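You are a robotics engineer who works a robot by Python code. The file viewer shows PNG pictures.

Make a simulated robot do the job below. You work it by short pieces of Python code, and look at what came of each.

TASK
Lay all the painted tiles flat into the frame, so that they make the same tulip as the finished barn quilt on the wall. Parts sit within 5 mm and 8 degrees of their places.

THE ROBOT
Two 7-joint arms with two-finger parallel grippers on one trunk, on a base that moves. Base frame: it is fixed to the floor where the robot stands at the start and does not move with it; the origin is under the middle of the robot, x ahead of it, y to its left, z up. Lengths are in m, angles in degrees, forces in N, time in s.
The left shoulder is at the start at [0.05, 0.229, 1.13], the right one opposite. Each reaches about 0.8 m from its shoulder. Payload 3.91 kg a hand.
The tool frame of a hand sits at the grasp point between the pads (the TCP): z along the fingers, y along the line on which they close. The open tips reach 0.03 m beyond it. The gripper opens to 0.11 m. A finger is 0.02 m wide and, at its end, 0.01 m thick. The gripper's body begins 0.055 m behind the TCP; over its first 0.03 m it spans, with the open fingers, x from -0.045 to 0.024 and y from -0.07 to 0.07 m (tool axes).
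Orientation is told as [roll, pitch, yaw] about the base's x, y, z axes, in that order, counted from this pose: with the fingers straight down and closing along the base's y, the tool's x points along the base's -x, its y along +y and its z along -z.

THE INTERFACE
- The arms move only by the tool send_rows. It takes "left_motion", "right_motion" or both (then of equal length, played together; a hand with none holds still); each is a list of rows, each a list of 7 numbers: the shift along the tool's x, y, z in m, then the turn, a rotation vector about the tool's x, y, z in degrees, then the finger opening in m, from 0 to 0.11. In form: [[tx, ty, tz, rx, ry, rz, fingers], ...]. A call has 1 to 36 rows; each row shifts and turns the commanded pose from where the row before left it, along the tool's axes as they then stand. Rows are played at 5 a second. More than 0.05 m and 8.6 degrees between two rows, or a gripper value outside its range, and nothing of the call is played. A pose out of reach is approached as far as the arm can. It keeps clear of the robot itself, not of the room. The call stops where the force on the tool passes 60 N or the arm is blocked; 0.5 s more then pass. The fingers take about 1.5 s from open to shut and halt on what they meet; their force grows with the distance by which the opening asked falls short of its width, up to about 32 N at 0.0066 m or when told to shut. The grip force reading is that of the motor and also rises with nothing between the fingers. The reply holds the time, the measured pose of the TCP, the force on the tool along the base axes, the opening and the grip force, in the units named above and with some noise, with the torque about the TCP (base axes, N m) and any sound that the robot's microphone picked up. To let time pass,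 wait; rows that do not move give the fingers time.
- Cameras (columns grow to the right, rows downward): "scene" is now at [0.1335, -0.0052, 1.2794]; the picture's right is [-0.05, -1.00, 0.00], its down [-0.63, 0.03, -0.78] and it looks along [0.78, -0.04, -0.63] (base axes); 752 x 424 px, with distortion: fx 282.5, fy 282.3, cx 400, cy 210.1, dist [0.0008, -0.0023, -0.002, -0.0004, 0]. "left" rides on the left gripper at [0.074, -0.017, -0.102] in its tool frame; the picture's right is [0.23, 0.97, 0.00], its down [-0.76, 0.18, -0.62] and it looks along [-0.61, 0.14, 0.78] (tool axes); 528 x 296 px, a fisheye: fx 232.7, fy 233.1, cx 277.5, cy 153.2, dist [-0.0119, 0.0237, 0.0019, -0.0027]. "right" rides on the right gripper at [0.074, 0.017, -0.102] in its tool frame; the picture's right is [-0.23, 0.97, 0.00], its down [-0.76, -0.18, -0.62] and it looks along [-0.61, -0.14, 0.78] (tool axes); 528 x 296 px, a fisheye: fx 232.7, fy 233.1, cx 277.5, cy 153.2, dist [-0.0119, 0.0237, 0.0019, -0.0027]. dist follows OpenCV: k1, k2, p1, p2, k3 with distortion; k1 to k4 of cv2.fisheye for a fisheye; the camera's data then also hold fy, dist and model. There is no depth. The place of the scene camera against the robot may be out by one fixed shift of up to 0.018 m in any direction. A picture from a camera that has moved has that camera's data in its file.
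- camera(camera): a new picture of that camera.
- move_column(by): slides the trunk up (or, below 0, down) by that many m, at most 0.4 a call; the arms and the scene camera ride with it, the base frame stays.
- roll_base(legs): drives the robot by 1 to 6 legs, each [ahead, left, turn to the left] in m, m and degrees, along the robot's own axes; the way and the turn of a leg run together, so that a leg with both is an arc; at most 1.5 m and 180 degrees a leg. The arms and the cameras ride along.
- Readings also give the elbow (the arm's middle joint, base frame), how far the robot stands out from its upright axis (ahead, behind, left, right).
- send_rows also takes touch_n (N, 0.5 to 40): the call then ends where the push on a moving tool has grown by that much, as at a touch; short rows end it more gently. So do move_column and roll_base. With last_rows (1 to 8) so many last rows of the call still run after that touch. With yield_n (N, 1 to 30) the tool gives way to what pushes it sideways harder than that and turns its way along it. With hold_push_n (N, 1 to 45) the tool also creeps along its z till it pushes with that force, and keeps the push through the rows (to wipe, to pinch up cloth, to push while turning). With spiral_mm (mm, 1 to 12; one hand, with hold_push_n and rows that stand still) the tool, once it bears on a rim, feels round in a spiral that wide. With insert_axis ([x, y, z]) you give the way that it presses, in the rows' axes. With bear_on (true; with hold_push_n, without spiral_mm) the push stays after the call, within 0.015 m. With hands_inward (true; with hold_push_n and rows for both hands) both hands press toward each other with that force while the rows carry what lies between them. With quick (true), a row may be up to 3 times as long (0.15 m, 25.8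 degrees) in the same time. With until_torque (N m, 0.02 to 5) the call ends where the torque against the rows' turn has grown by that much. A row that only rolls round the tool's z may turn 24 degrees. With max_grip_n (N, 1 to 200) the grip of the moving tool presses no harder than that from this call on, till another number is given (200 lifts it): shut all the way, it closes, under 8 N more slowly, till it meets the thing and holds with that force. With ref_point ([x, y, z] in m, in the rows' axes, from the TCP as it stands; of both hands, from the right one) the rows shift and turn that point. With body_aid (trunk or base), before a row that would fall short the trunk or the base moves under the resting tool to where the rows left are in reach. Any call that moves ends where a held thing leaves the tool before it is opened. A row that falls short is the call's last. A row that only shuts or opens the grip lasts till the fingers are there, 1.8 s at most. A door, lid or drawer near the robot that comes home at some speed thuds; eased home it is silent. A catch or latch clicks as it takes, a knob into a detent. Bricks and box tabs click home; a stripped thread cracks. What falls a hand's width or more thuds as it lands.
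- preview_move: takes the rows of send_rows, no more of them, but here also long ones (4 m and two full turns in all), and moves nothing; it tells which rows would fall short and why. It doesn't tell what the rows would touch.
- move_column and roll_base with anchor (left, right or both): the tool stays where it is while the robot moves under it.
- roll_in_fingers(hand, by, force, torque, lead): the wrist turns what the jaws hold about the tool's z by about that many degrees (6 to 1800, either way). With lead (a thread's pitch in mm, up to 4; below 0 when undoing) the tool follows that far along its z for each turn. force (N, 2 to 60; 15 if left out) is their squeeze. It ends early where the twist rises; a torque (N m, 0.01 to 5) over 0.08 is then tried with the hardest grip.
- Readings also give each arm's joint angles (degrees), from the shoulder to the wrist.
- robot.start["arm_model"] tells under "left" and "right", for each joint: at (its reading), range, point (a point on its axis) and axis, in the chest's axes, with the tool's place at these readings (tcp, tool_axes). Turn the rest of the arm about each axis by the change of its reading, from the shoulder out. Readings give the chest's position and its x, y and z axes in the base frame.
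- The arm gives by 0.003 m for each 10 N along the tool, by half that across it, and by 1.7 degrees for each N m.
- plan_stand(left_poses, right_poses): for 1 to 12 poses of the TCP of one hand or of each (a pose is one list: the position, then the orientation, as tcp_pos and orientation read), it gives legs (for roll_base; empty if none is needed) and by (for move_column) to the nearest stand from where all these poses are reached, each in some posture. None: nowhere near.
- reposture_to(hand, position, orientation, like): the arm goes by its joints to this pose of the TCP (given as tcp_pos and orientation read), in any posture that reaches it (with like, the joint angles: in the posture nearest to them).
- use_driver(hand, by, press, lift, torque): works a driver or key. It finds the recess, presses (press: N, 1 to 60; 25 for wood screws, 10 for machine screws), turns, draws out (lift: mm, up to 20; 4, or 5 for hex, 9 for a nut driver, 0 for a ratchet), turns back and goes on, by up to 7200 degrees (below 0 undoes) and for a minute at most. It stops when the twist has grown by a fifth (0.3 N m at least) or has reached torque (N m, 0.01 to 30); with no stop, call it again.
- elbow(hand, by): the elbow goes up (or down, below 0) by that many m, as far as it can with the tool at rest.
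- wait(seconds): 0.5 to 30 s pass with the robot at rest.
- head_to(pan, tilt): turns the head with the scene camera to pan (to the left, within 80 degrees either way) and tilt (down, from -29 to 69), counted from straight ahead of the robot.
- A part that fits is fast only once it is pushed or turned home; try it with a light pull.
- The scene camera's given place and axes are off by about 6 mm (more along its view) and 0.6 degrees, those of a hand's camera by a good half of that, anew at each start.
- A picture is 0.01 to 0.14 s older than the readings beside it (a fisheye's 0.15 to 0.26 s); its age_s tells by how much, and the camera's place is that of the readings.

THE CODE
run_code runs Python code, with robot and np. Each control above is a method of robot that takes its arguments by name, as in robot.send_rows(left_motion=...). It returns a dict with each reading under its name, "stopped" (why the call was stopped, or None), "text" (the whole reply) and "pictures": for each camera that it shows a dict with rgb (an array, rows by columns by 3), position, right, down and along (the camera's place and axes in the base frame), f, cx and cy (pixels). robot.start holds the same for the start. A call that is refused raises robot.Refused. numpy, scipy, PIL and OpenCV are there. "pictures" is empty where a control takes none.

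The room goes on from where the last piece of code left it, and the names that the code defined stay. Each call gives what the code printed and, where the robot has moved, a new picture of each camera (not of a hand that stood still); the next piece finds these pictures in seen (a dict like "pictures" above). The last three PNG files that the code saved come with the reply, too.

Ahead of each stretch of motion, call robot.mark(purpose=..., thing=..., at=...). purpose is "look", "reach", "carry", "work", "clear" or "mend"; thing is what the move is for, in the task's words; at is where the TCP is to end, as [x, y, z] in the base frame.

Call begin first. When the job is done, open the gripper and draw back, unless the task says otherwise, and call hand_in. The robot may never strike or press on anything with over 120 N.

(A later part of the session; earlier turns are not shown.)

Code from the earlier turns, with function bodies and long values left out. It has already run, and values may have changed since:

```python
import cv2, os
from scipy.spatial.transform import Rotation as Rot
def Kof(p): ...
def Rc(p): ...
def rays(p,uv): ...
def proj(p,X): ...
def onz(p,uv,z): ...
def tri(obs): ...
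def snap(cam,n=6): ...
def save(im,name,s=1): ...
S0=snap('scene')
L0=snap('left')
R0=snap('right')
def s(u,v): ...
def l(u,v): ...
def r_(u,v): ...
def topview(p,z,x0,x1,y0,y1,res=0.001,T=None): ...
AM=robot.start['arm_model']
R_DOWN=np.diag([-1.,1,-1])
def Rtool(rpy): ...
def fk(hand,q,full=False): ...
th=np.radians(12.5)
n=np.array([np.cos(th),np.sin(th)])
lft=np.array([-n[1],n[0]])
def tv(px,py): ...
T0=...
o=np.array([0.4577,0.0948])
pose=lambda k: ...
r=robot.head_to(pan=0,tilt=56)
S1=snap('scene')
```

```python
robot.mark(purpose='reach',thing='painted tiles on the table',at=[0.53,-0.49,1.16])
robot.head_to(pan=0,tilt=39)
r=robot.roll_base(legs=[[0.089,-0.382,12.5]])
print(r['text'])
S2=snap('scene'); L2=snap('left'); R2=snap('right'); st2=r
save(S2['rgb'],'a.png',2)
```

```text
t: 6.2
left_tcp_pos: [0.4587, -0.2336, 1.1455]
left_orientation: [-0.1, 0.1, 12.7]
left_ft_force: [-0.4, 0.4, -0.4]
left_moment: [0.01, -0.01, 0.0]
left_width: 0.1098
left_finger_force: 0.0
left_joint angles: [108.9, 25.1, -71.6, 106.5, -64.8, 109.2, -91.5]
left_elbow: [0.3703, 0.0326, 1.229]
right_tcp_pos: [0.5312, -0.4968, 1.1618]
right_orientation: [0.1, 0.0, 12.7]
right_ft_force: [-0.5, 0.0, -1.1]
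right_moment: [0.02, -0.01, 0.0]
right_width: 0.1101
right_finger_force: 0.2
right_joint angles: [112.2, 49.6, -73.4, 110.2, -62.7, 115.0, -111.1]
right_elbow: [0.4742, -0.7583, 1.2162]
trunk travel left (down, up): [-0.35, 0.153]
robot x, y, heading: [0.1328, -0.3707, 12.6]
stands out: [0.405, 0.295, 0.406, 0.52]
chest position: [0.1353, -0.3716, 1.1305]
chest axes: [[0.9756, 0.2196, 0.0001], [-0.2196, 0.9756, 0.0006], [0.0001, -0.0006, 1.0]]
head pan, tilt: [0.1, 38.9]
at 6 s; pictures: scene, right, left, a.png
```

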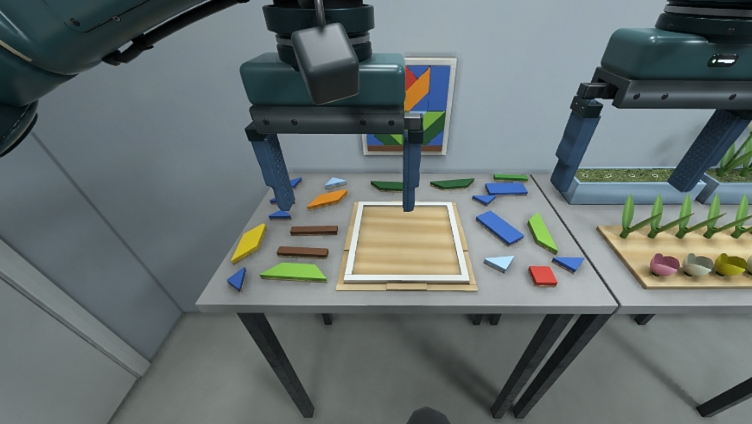

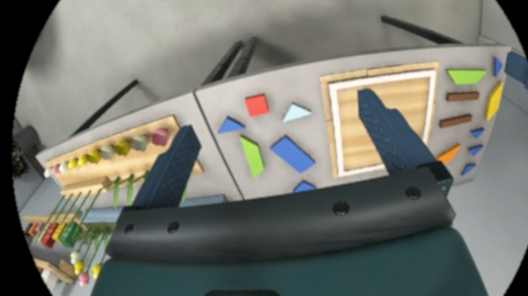

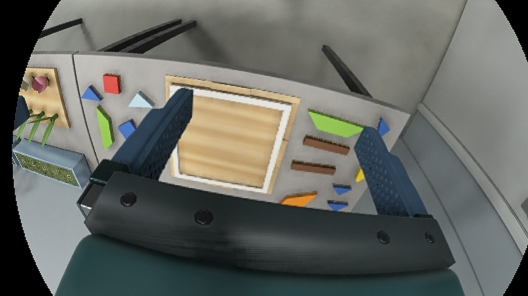

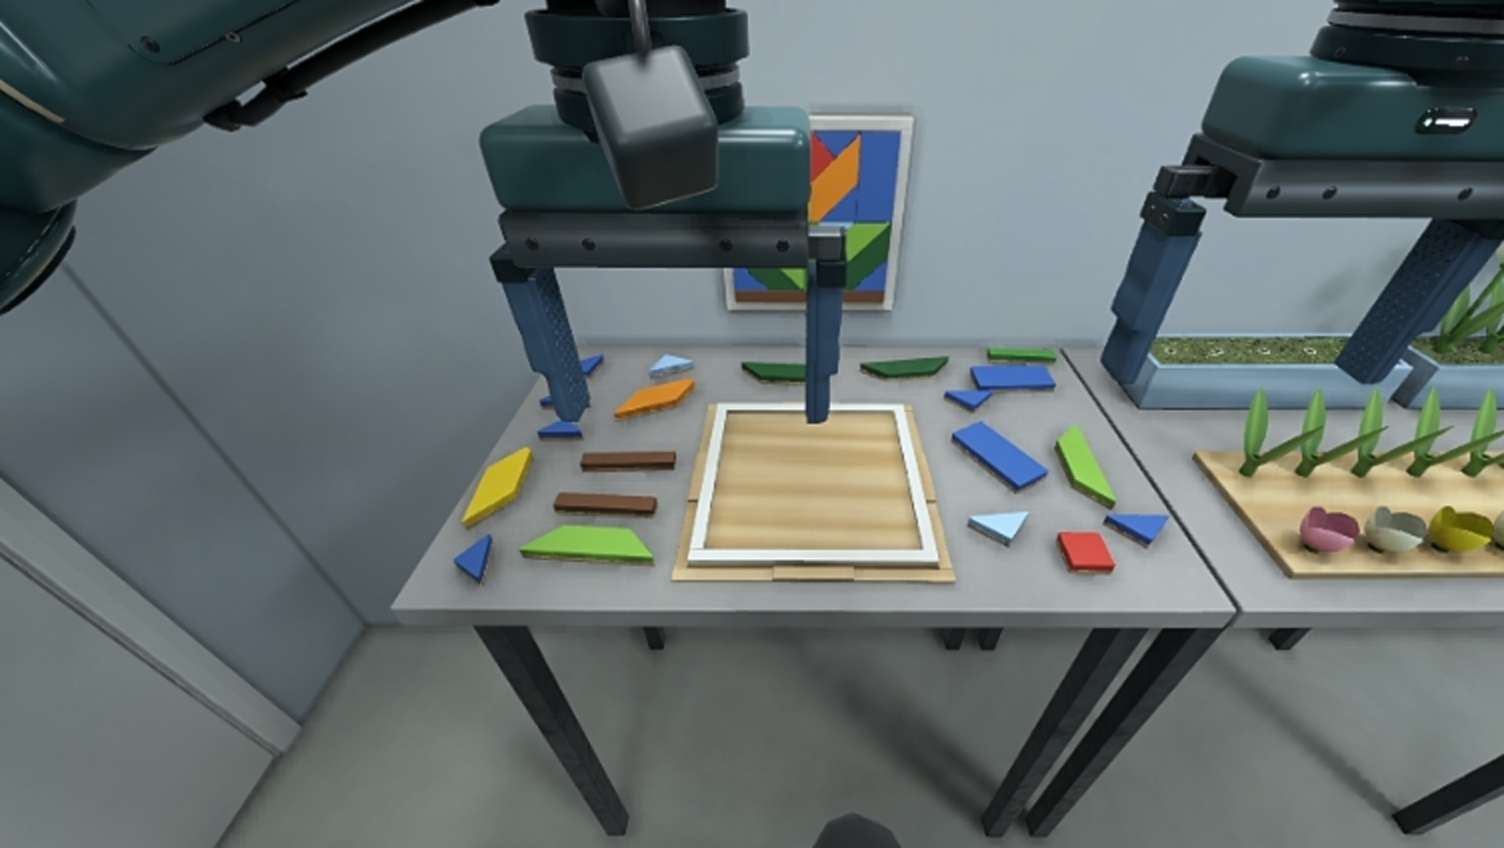

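```python
def Rz(a): return Rot.from_euler('z',a,degrees=True).as_matrix()
def cur(r,h): return np.array(r[h+'_tcp_pos']),Rtool(r[h+'_orientation'])
def rows_from(p,R,poses):
    rows=[]
    for (p2,R2,w) in poses:
        rows.append([*(R.T@(p2-p)),*np.degrees(Rot.from_matrix(R.T@R2).as_rotvec()),w]); p,R=p2,R2
    return [[float(x) for x in row] for row in rows]
c=np.array(st2['chest position']); hd=12.7; RB=Rz(hd)
loc=lambda P:(np.array(P)-c*[1,1,0])@RB
print('edge',loc(onz(S2,[(196,304),(619,305.5),(530,174),(290,174)],0.822)))
print('frame',loc(onz(S2,[(352,274.5),(461,275),(447,206.5),(362,206.5)],0.833)))
print('stem',loc(onz(S2,[(494,176),(528,176.5)],0.833)))
print('floor',loc(onz(S2,[(308,417),(497,417),(184,312),(328,324)],0)))
for h,P,yaw in [('left',(0.27,0.0,0.86),0),('left',(0.27,0.05,0.86),60),('left',(0.27,0.05,0.86),-60),('left',(0.26,0.32,0.86),0),('left',(0.60,0.32,0.86),0),('right',(0.27,-0.05,0.86),0),('right',(0.27,-0.05,0.86),-90),('right',(0.27,-0.05,0.86),90),('right',(0.62,-0.31,0.86),0),('right',(0.64,-0.31,0.86),0)]:
    p,R=cur(st2,h); P2=RB@np.array(P)+c*[1,1,0]
    rr=robot.preview_move(**{h+'_motion':rows_from(p,R,[(P2,Rtool([0,0,hd+yaw]),0.08)])})
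    print(h,P,yaw,rr['text'])
```

```text
edge [[ 0.4241  0.3729  0.822 ]
 [ 0.4209 -0.3975  0.822 ]
 [ 0.8737 -0.3969  0.822 ]
 [ 0.8739  0.3375  0.822 ]]
frame [[ 0.4831  0.0948  0.833 ]
 [ 0.4819 -0.1189  0.833 ]
 [ 0.6993 -0.1194  0.833 ]
 [ 0.6993  0.0979  0.833 ]]
stem [[ 0.845  -0.277   0.833 ]
 [ 0.8419 -0.3765  0.833 ]]
floor [[ 0.4677  0.3488  0.    ]
 [ 0.4677 -0.3661  0.    ]
 [ 0.9046  1.0776  0.    ]
 [ 0.8429  0.3476  0.    ]]
left (0.27, 0.0, 0.86) 0 every row is in reach
left (0.27, 0.05, 0.86) 60 every row is in reach
left (0.27, 0.05, 0.86) -60 every row is in reach
left (0.26, 0.32, 0.86) 0 every row is in reach
left (0.6, 0.32, 0.86) 0 every row is in reach
right (0.27, -0.05, 0.86) 0 every row is in reach
right (0.27, -0.05, 0.86) -90 every row is in reach
right (0.27, -0.05, 0.86) 90 every row is in reach
right (0.62, -0.31, 0.86) 0 every row is in reach
right (0.64, -0.31, 0.86) 0 every row is in reach
at 6 s; pictures: scene
```

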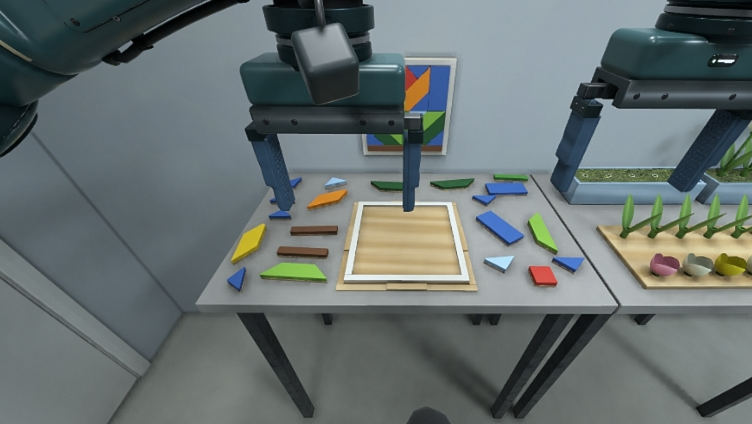

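```python
robot.mark(purpose='reach',thing='painted tiles on the table',at=[0.743,-0.459,1.16])
r=robot.roll_base(legs=[[0.215,-0.01,0]])
print(r['text'])
S3=snap('scene',10); L3=snap('left',10); R3=snap('right',10); st3=r; last=r
save(S3['rgb'],'a.png',2)
```

```text
t: 8.2
left_tcp_pos: [0.668, -0.1974, 1.1453]
left_orientation: [-0.1, 0.1, 12.7]
left_ft_force: [0.6, -0.2, -0.3]
left_moment: [0.02, 0.0, 0.0]
left_width: 0.1098
left_finger_force: 0.1
left_joint angles: [108.9, 25.1, -71.6, 106.5, -64.8, 109.2, -91.5]
left_elbow: [0.5803, 0.0708, 1.2295]
right_tcp_pos: [0.7414, -0.4581, 1.161]
right_orientation: [0.0, 0.0, 12.7]
right_ft_force: [0.3, -0.4, -1.0]
right_moment: [0.01, 0.02, 0.0]
right_width: 0.1101
right_finger_force: 0.0
right_joint angles: [112.2, 49.6, -73.4, 110.2, -62.7, 115.0, -111.0]
right_elbow: [0.6862, -0.722, 1.2183]
trunk travel left (down, up): [-0.35, 0.153]
robot x, y, heading: [0.3444, -0.3336, 12.7]
stands out: [0.406, 0.295, 0.406, 0.52]
chest position: [0.3432, -0.3343, 1.1303]
chest axes: [[0.9757, 0.2193, -0.0004], [-0.2193, 0.9757, 0.0], [0.0004, 0.0001, 1.0]]
head pan, tilt: [0.1, 38.9]
at 8 s; pictures: scene, right, left, a.png
```

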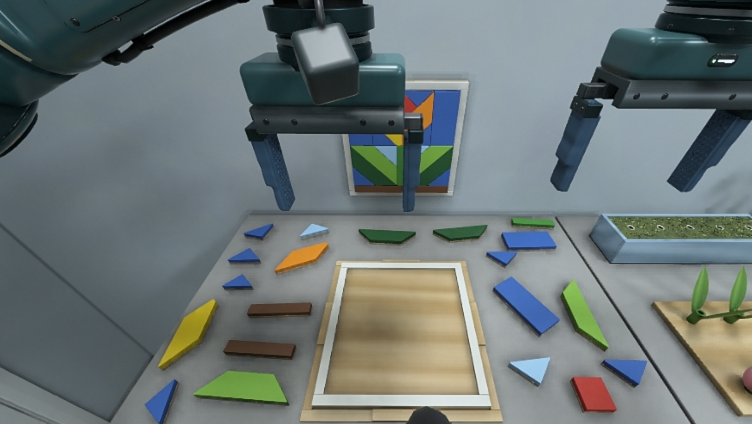

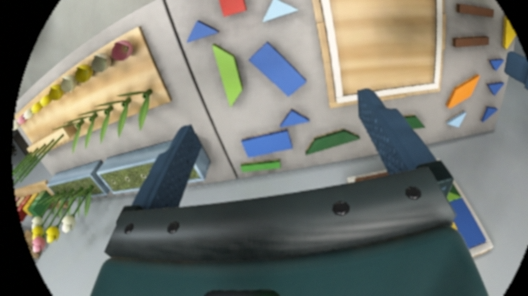

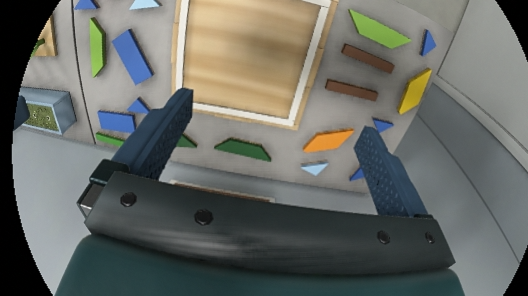

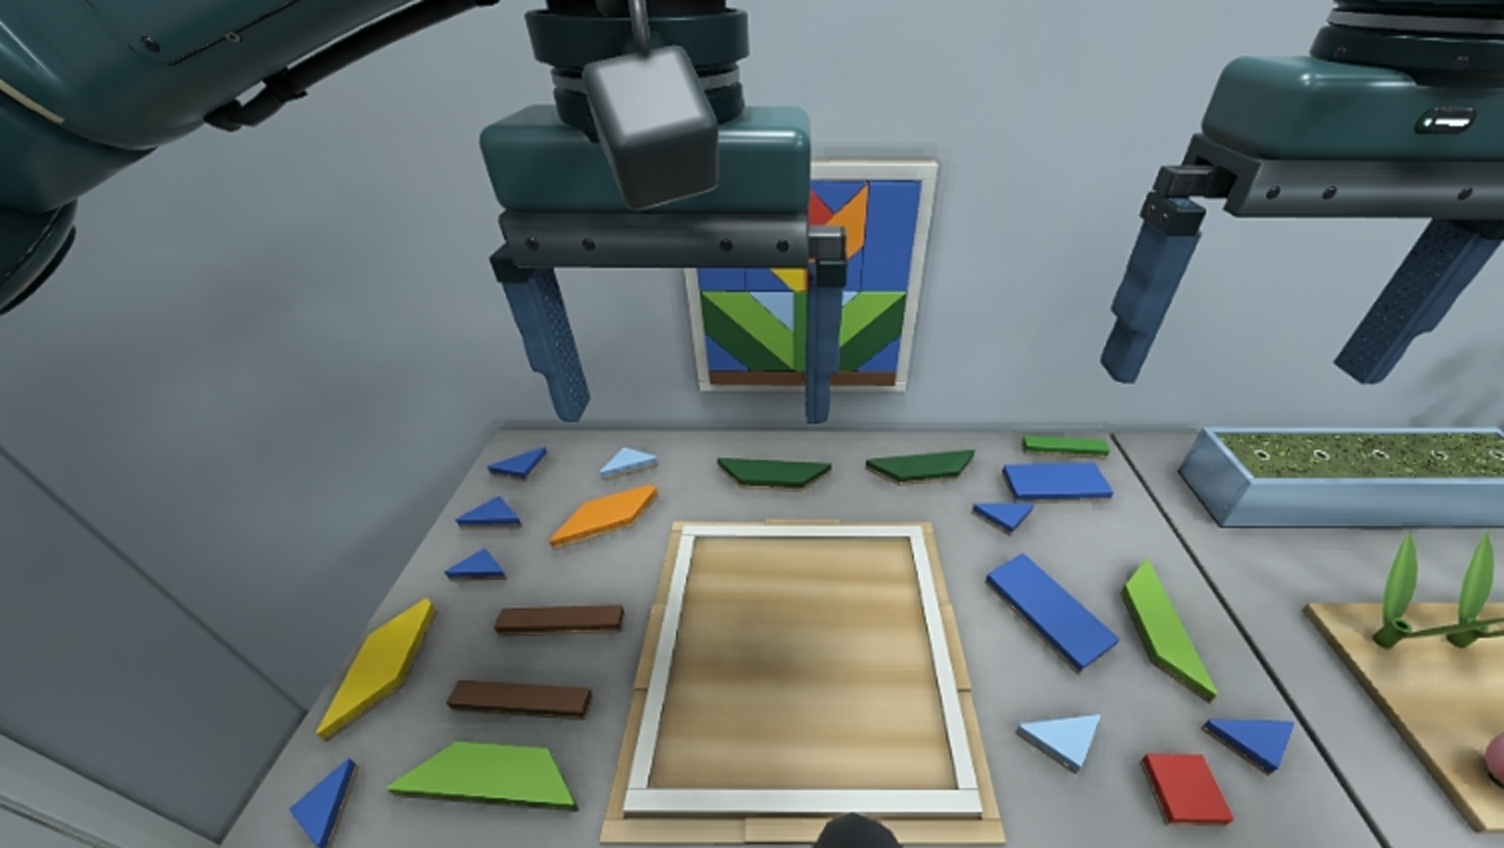

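```python
HD=12.7; RB=Rz(HD); CB=np.array([0.3438,-0.334,0.0])
TW=np.eye(4); TW[:3,:3]=RB; TW[:3,3]=CB
toW=lambda P:(np.array(P)-CB)@RB
toB=lambda P:np.array(P)@RB.T+CB
def tvW(p,z,box=(0.2,0.7,-0.42,0.40),res=0.0005): return topview(p,z,*box,res,T=TW)
save(tvW(S3,0.833),'a.png'); save(tvW(L3,0.833),'b.png'); save(tvW(R3,0.833),'c.png')
```

```text
at 8 s; pictures: a.png, b.png, c.png
```

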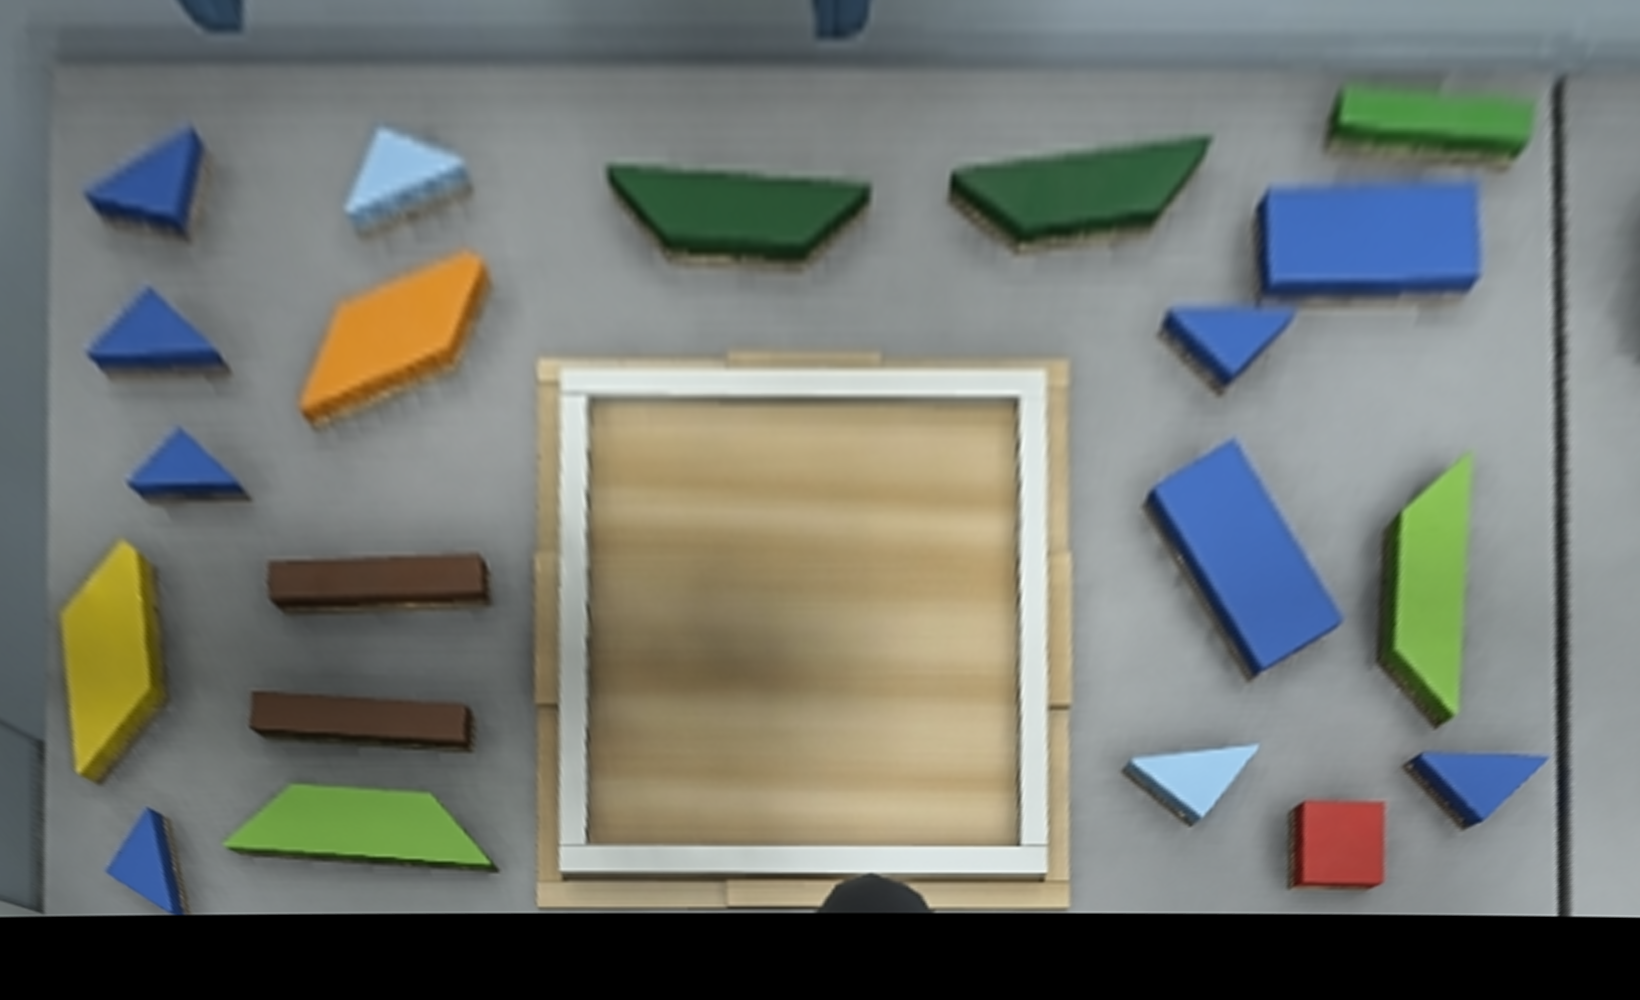

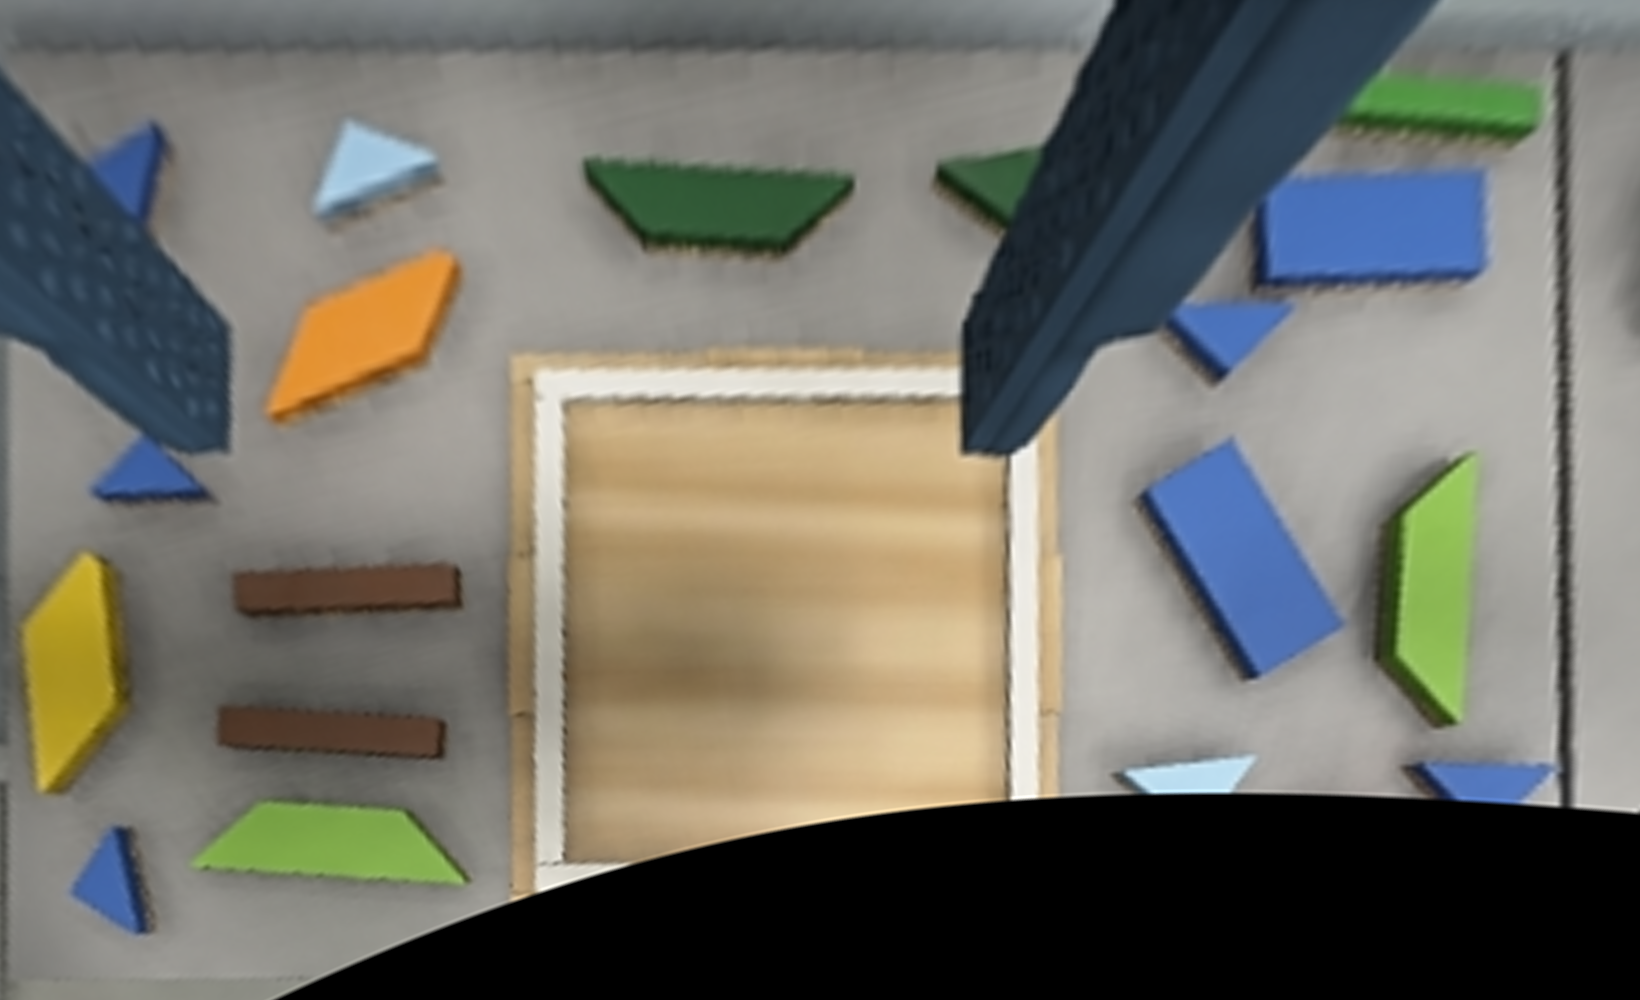

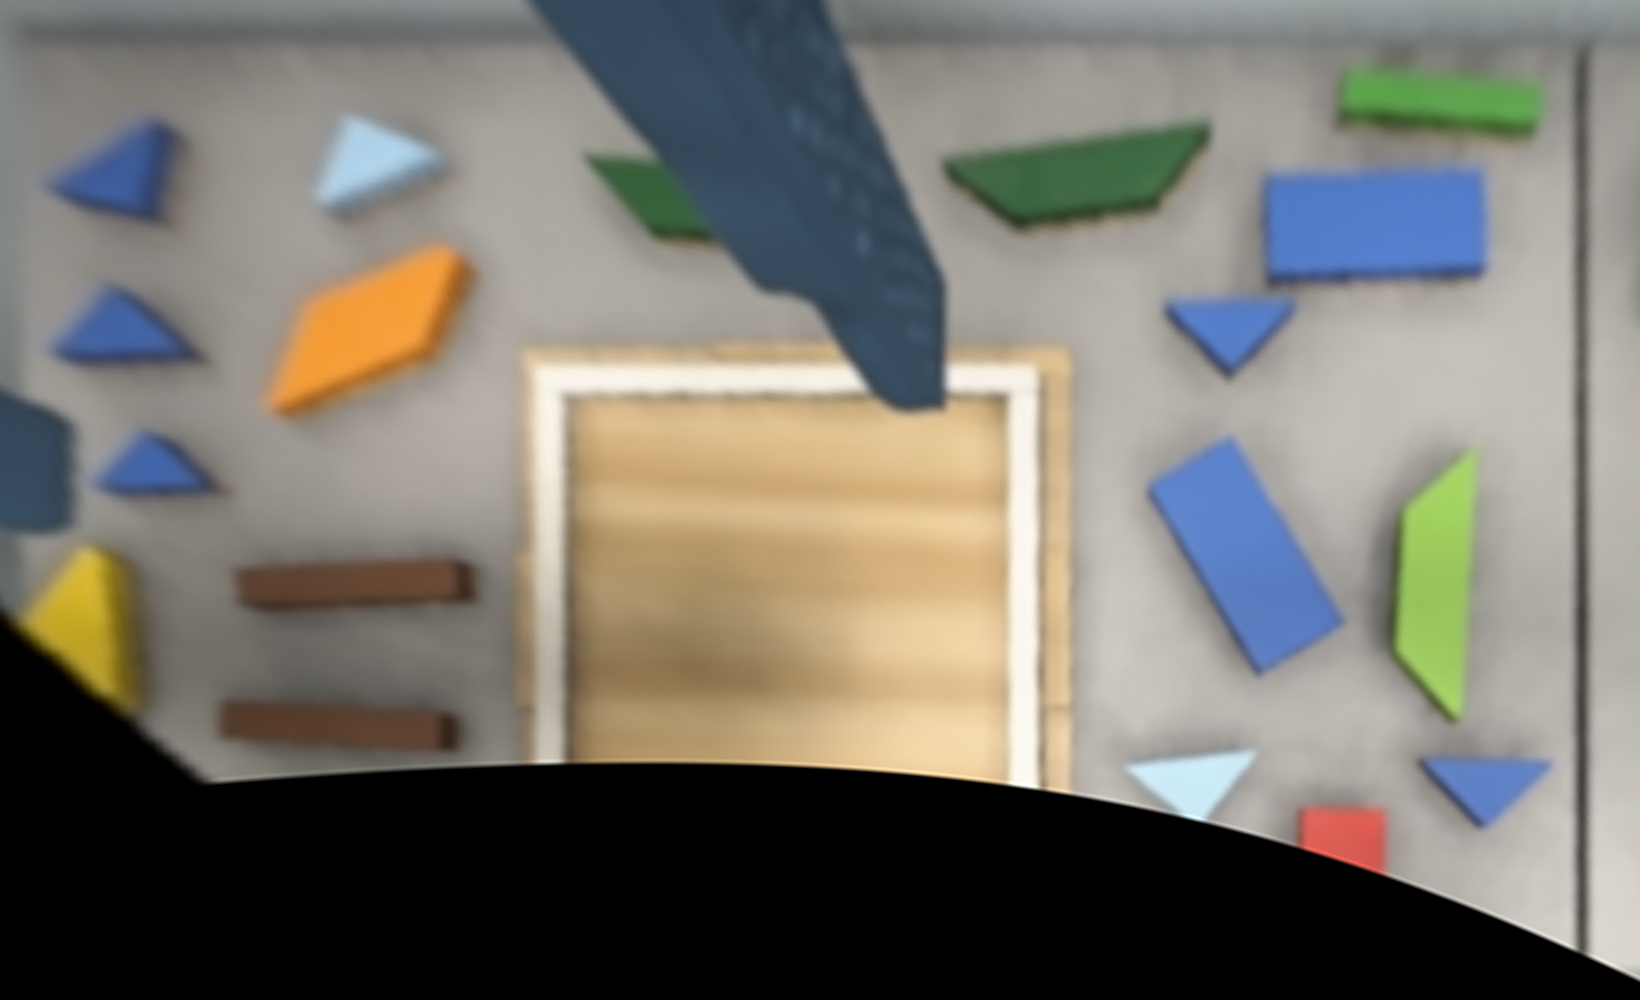

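```python
def overlay(p,polys,s=4,box=None,col=(255,0,255),im=None,pts=None):
    im=p['rgb'] if im is None else im
    if box is None: box=(0,0,im.shape[1],im.shape[0])
    x0,y0,x1,y1=box
    o=cv2.resize(np.clip(im[y0:y1,x0:x1],0,255).astype(np.uint8),None,fx=s,fy=s,interpolation=cv2.INTER_CUBIC)
    for P in polys:
        P=np.array(P); Q=np.concatenate([np.linspace(P[i],P[(i+1)%len(P)],12) for i in range(len(P))])
        uv=(proj(p,Q)-[x0,y0]+.5)*s-.5
        cv2.polylines(o,[np.round(uv*16).astype(np.int32)],True,col,1,cv2.LINE_AA,4)
    if pts is not None:
        for uv in (np.array(pts)-[x0,y0]+.5)*s-.5: cv2.circle(o,tuple(np.round(uv*16).astype(int).tolist()),20,(0,255,255),-1,cv2.LINE_AA,4)
    return o
outs=[]
for p,h in [(L3,'left'),(R3,'right')]:
    t,R=cur(st3,h); print(h,R.T@(p['position']-t),(R.T@Rc(p)).T)
    polys=[np.array([[-.01,sg*.055,.03],[.01,sg*.055,.03],[.01,sg*.055,-.04],[-.01,sg*.055,-.04]])@R.T+t for sg in(1,-1)]
    polys+=[np.array([[.01,sg*.055,.03],[.01,sg*.065,.03],[.01,sg*.065,0.0],[.01,sg*.055,0]])@R.T+t for sg in(1,-1)]
    g=255*(p['rgb']/255)**0.6
    save(overlay(p,polys,4,(80,70,470,240),im=g),h+'.png')
```

```text
left [ 0.0743 -0.0165 -0.1004] [[ 0.2253  0.9743  0.0002]
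 [-0.7609  0.1761 -0.6246]
 [-0.6085  0.1406  0.781 ]]
right [ 0.0745  0.0172 -0.1029] [[-0.2268  0.9739 -0.0001]
 [-0.762  -0.1775 -0.6227]
 [-0.6065 -0.1412  0.7824]]
at 8 s; pictures: left.png, right.png
```

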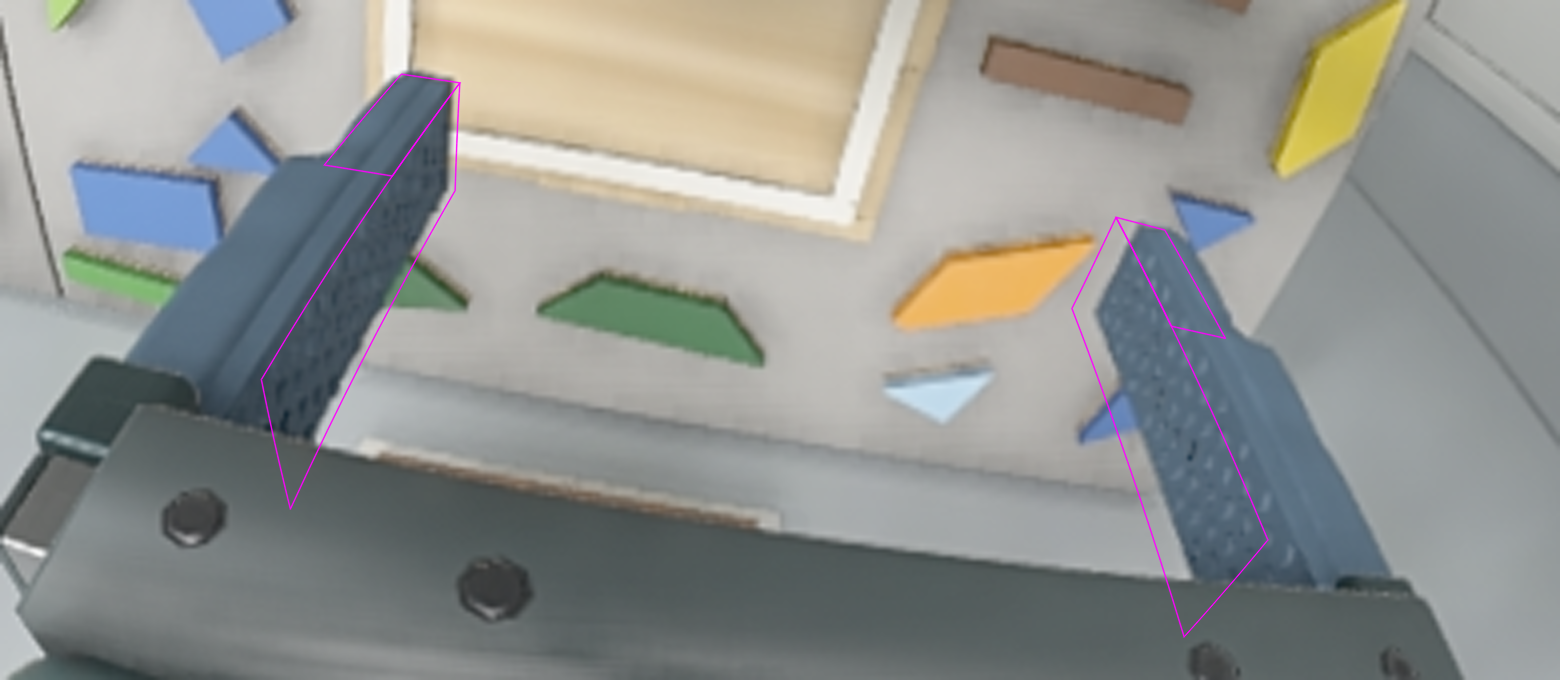

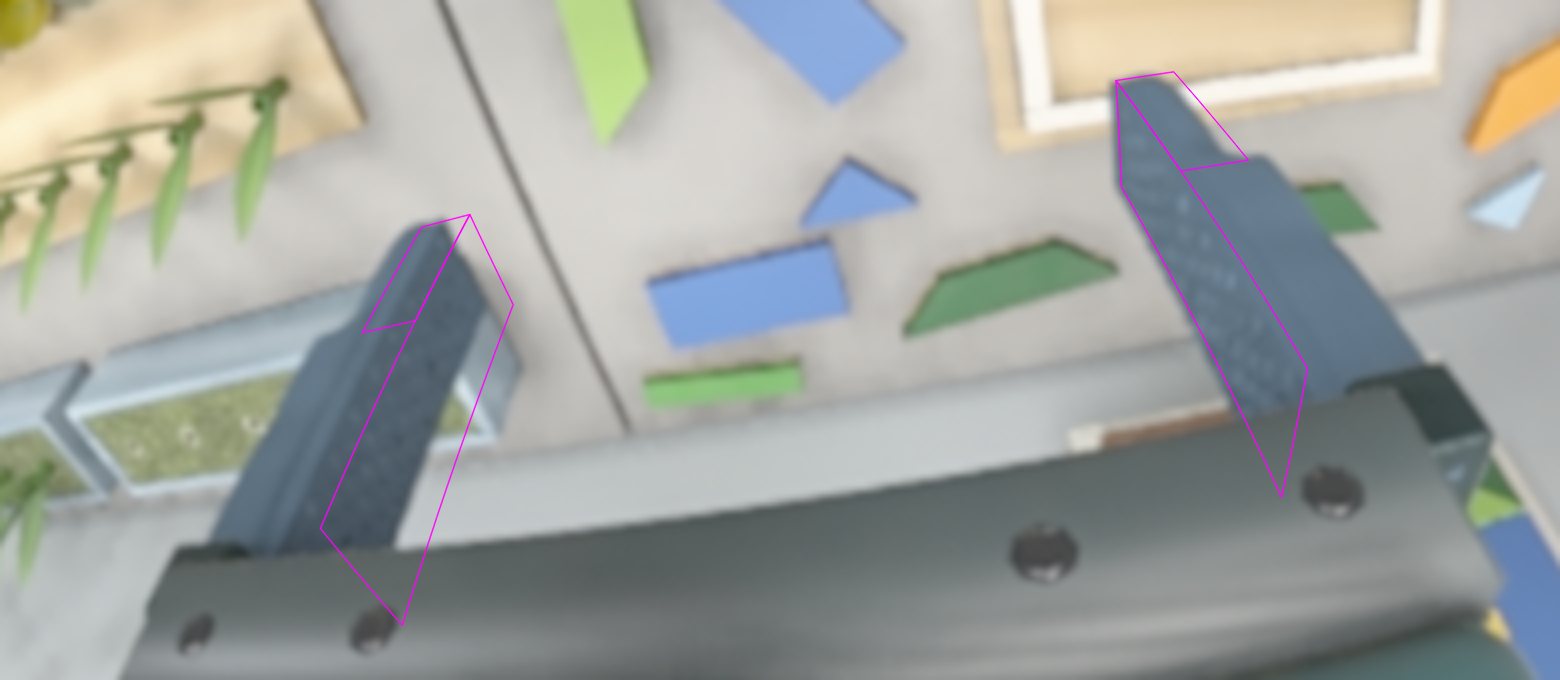

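```python
for (S,L,R_,st) in [(S0,L0,R0,robot.start),(S2,L2,R2,st2),(S3,L3,R3,st3)]:
    A=Rc(L)
    print('cam R,S in L', A.T@(R_['position']-L['position']), A.T@(S['position']-L['position']), Rot.from_matrix(A.T@Rc(R_)).as_rotvec(degrees=True))
    for p,h in [(L,'left'),(R_,'right')]:
        t,R=cur(st,h); pf,Rf=fk(h,st[h+'_joint angles']); Cx=np.array(st['chest axes']).T
        print('  ',h,R.T@(p['position']-t),Rot.from_matrix(R.T@Rc(p)).as_rotvec(degrees=True), Cx.T@(t-st['chest position'])-pf)
save(S3['rgb'][215:300,410:570],'a.png',9); save(L3['rgb'][0:180,230:440],'b.png',6)
```

```text
cam R,S in L [-0.2336 -0.0214 -0.0397] [-0.0191 -0.0947 -0.1168] [ -0.0586 -16.4019  20.4916]
   left [ 0.0754 -0.0163 -0.1008] [-32.4508 -25.74    73.7943] [0.0014 0.0001 0.0002]
   right [ 0.0759  0.0188 -0.103 ] [-27.2763 -34.6538  98.6895] [ 0.0007  0.0007 -0.    ]
cam R,S in L [-0.2346 -0.0193 -0.0386] [-0.0131 -0.0925 -0.1162] [  0.0019 -16.2725  20.5761]
   left [ 0.0765 -0.0179 -0.1004] [-32.7087 -25.7652  73.7799] [-0.0007  0.0002 -0.001 ]
   right [ 0.074   0.0178 -0.1022] [-27.4485 -34.4605  98.734 ] [-0.0016 -0.0001 -0.0003]
cam R,S in L [-0.234  -0.0202 -0.0387] [-0.0136 -0.0929 -0.1165] [  0.0326 -16.205   20.4997]
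   left [ 0.0743 -0.0165 -0.1004] [-32.5647 -25.9082  73.8483] [ 0.0004 -0.0011 -0.0008]
   right [ 0.0745  0.0172 -0.1029] [-27.3894 -34.4922  98.736 ] [ 0.001   0.0009 -0.0009]
at 8 s; pictures: a.png, b.png
```

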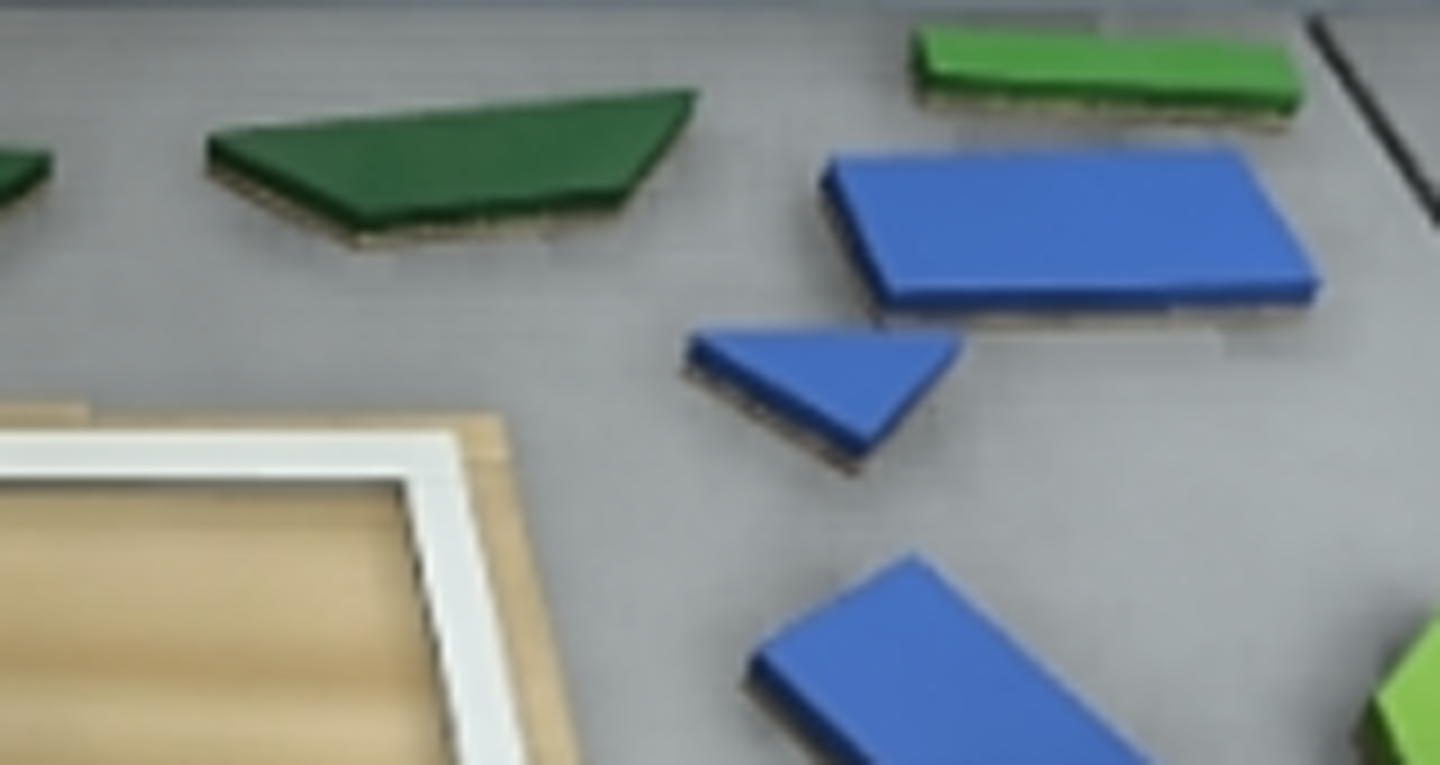

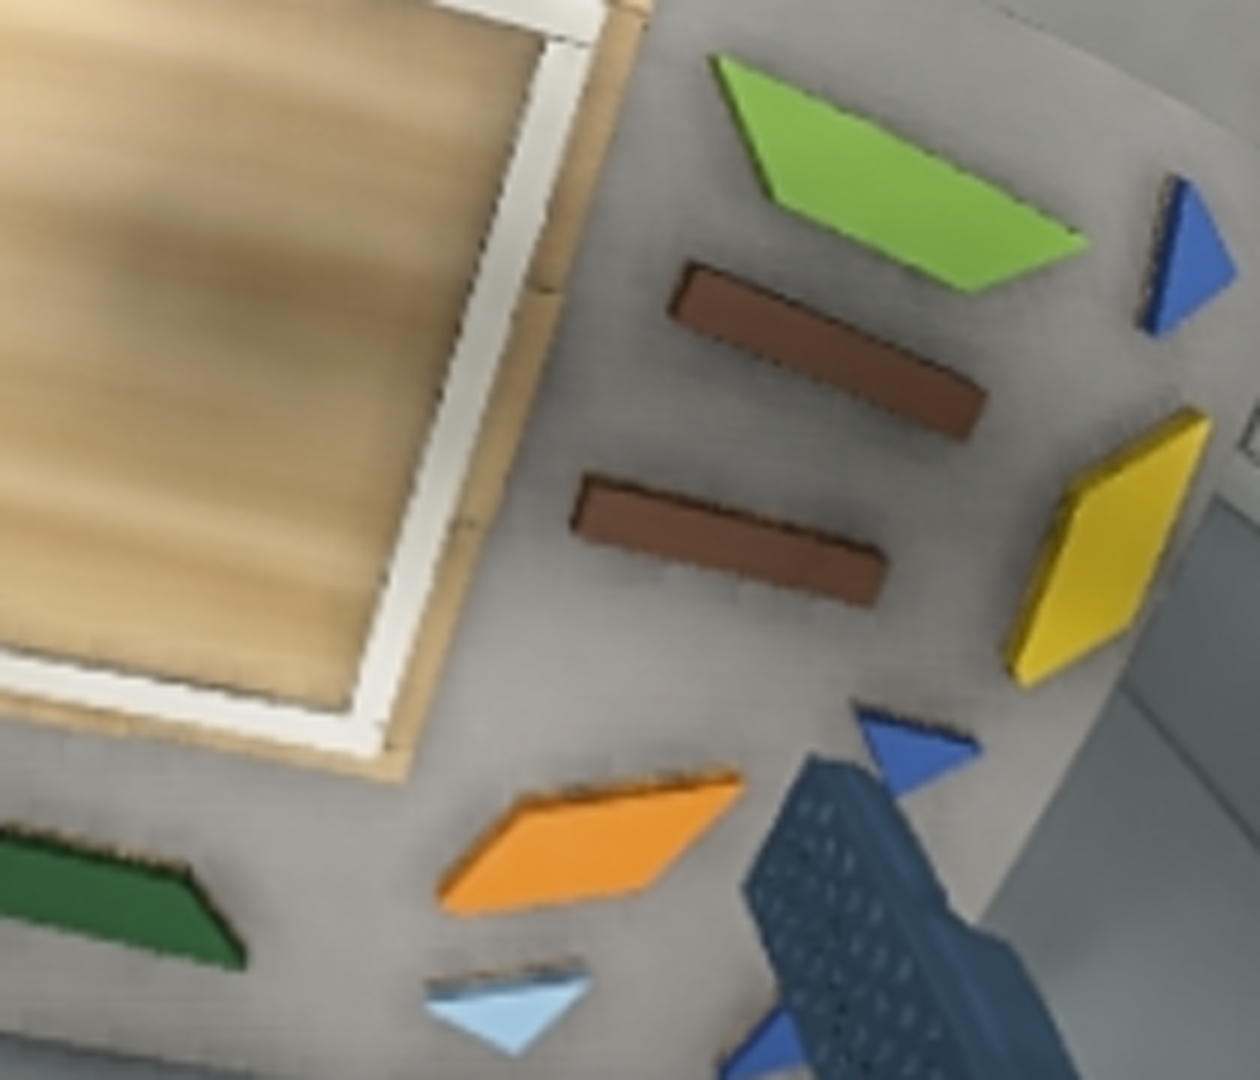

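```python
from scipy.ndimage import map_coordinates, gaussian_filter1d
D={'rectL':[(-110,120),(-60,120),(-60,230),(-110,230)],
'topL':[(-60,230),(-30,200),(0,230)],
'petL':[(-60,230),(-60,170),(-10,120),(0,120),(0,170)],
'midL':[(-60,170),(-60,120),(-10,120)],
'skyL':[(-60,120),(-10,70),(-10,120)],
'lgL':[(-110,120),(-10,20),(-10,70),(-60,120)],
'dgL':[(-110,120),(-110,70),(-60,20),(-10,20)],
'corL':[(-110,70),(-110,20),(-60,20)],
'brL':[(-110,0),(0,0),(0,20),(-110,20)]}
for k in list(D): D[k[:-1]+'R']=[(-u,v) for u,v in D[k]][::-1]
D['red']=[(0,170),(30,200),(0,230),(-30,200)]; D['stem']=[(-10,20),(10,20),(10,120),(-10,120)]
def area(P): return .5*np.sum(P[:,0]*np.roll(P[:,1],-1)-np.roll(P[:,0],-1)*P[:,1])
def centroid(P):
    c=P[:,0]*np.roll(P[:,1],-1)-np.roll(P[:,0],-1)*P[:,1]; return ((P+np.roll(P,-1,0))*c[:,None]).sum(0)/(6*area(P))
SH={};CEN={}
for k,v in D.items():
    P=np.array([(b-115,-a) for a,b in v],float)/1000; assert area(P)>0,k
    CEN[k]=centroid(P); SH[k]=P-CEN[k]
def normals(P):
    e=np.roll(P,-1,0)-P; e/=np.linalg.norm(e,axis=1)[:,None]; return np.c_[e[:,1],-e[:,0]]
def inset(P,g):
    n=normals(P); m=np.roll(n,1,0); return P-g*(n+m)/(1+(n*m).sum(1))[:,None]
def R2(a): a=np.radians(a); return np.array([[np.cos(a),-np.sin(a)],[np.sin(a),np.cos(a)]])
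# rough corners from the top views (px of the 0.5 mm top view)
px=lambda L:np.array([(0.7-b*.0005,0.4-a*.0005) for a,b in L])
rough={'corL':[(152,121),(47,187),(138,207)],'midL':[(112,284),(52,349),(185,347)],'topL':[(145,432),(92,490),(207,490)],'topR':[(115,827),(72,890),(137,934)],
'skyL':[(349,120),(314,208),(436,157)],'petL':[(85,552),(24,625),(38,792),(112,690),(103,562)],'petR':[(442,250),(308,302),(266,410),(420,350),(455,262)],
'brL':[(235,574),(453,563),(454,600),(237,610)],'brR':[(218,705),(438,719),(436,757),(216,742)],'lgL':[(262,801),(407,811),(465,883),(192,866)],
'dgL':[(585,158),(854,176),(785,240),(647,232)],'dgR':[(943,158),(1210,121),(1155,197),(1018,217)],'stem':[(1343,68),(1542,87),(1539,122),(1340,104)],
'rectR':[(1267,175),(1485,168),(1487,268),(1269,274)],'midR':[(1166,299),(1297,299),(1231,370)],'rectL':[(1230,436),(1343,623),(1260,672),(1148,487)],
'lgR':[(1476,448),(1460,720),(1394,648),(1404,510)],'skyR':[(1125,767),(1257,749),(1200,824)],'corR':[(1420,758),(1553,762),(1484,827)],'red':[(1301,809),(1385,809),(1385,892),(1301,892)]}
TP={}
for k,v in rough.items():
    Q=px(v); Q=Q if area(Q)>0 else Q[::-1]; best=[]
    for sft in range(len(Q)):
        A=SH[k]; B=np.roll(Q,sft,0); a=A-A.mean(0); b=B-B.mean(0)
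        t=np.degrees(np.arctan2((a[:,0]*b[:,1]-a[:,1]*b[:,0]).sum(),(a*b).sum())); c=B.mean(0)-R2(t)@A.mean(0)
        best.append((round(np.abs(A@R2(t).T+c-B).max(),4)+abs(t)*1e-6,c,t))
    e,c,t=min(best,key=lambda x:x[0]); TP[k]=np.array([*c,t]); print(k,round(e*1000,1),TP[k])
```

```text
corL 4.0 [ 0.6142  0.3438 78.1528]
midL 2.8 [   0.5367    0.3418 -132.9352]
topL 2.0 [   0.4647    0.326  -178.8816]
topR 3.1 [  0.2582   0.346  -78.7928]
skyL 2.4 [ 0.6192  0.2168 67.6613]
petL 5.0 [  0.3684   0.366  140.481 ]
petR 2.3 [  0.5363   0.2184 156.6223]
brL 1.0 [0.4066 0.2276 2.7517]
brR 0.8 [ 0.3346  0.2365 -3.7493]
lgL 2.6 [ 0.2779  0.2344 41.2335]
dgL 3.6 [ 0.6012  0.041  41.3519]
dgR 3.3 [  0.6153  -0.1405 -36.984 ]
stem 1.3 [ 0.6524 -0.3205 84.7053]
rectR 0.8 [  0.5894  -0.2885 -88.3877]
midR 2.7 [  0.5387  -0.2157 -45.1071]
rectL 1.2 [ 0.4227 -0.2226 31.1758]
lgR 2.7 [ 0.4091 -0.3187 41.4189]
skyR 2.2 [  0.31    -0.197  142.7652]
corR 2.1 [  0.3088  -0.3428 -46.8268]
red 0.5 [  0.2747  -0.2715 -45.    ]
at 8 s; pictures: none, as the robot has not moved
```

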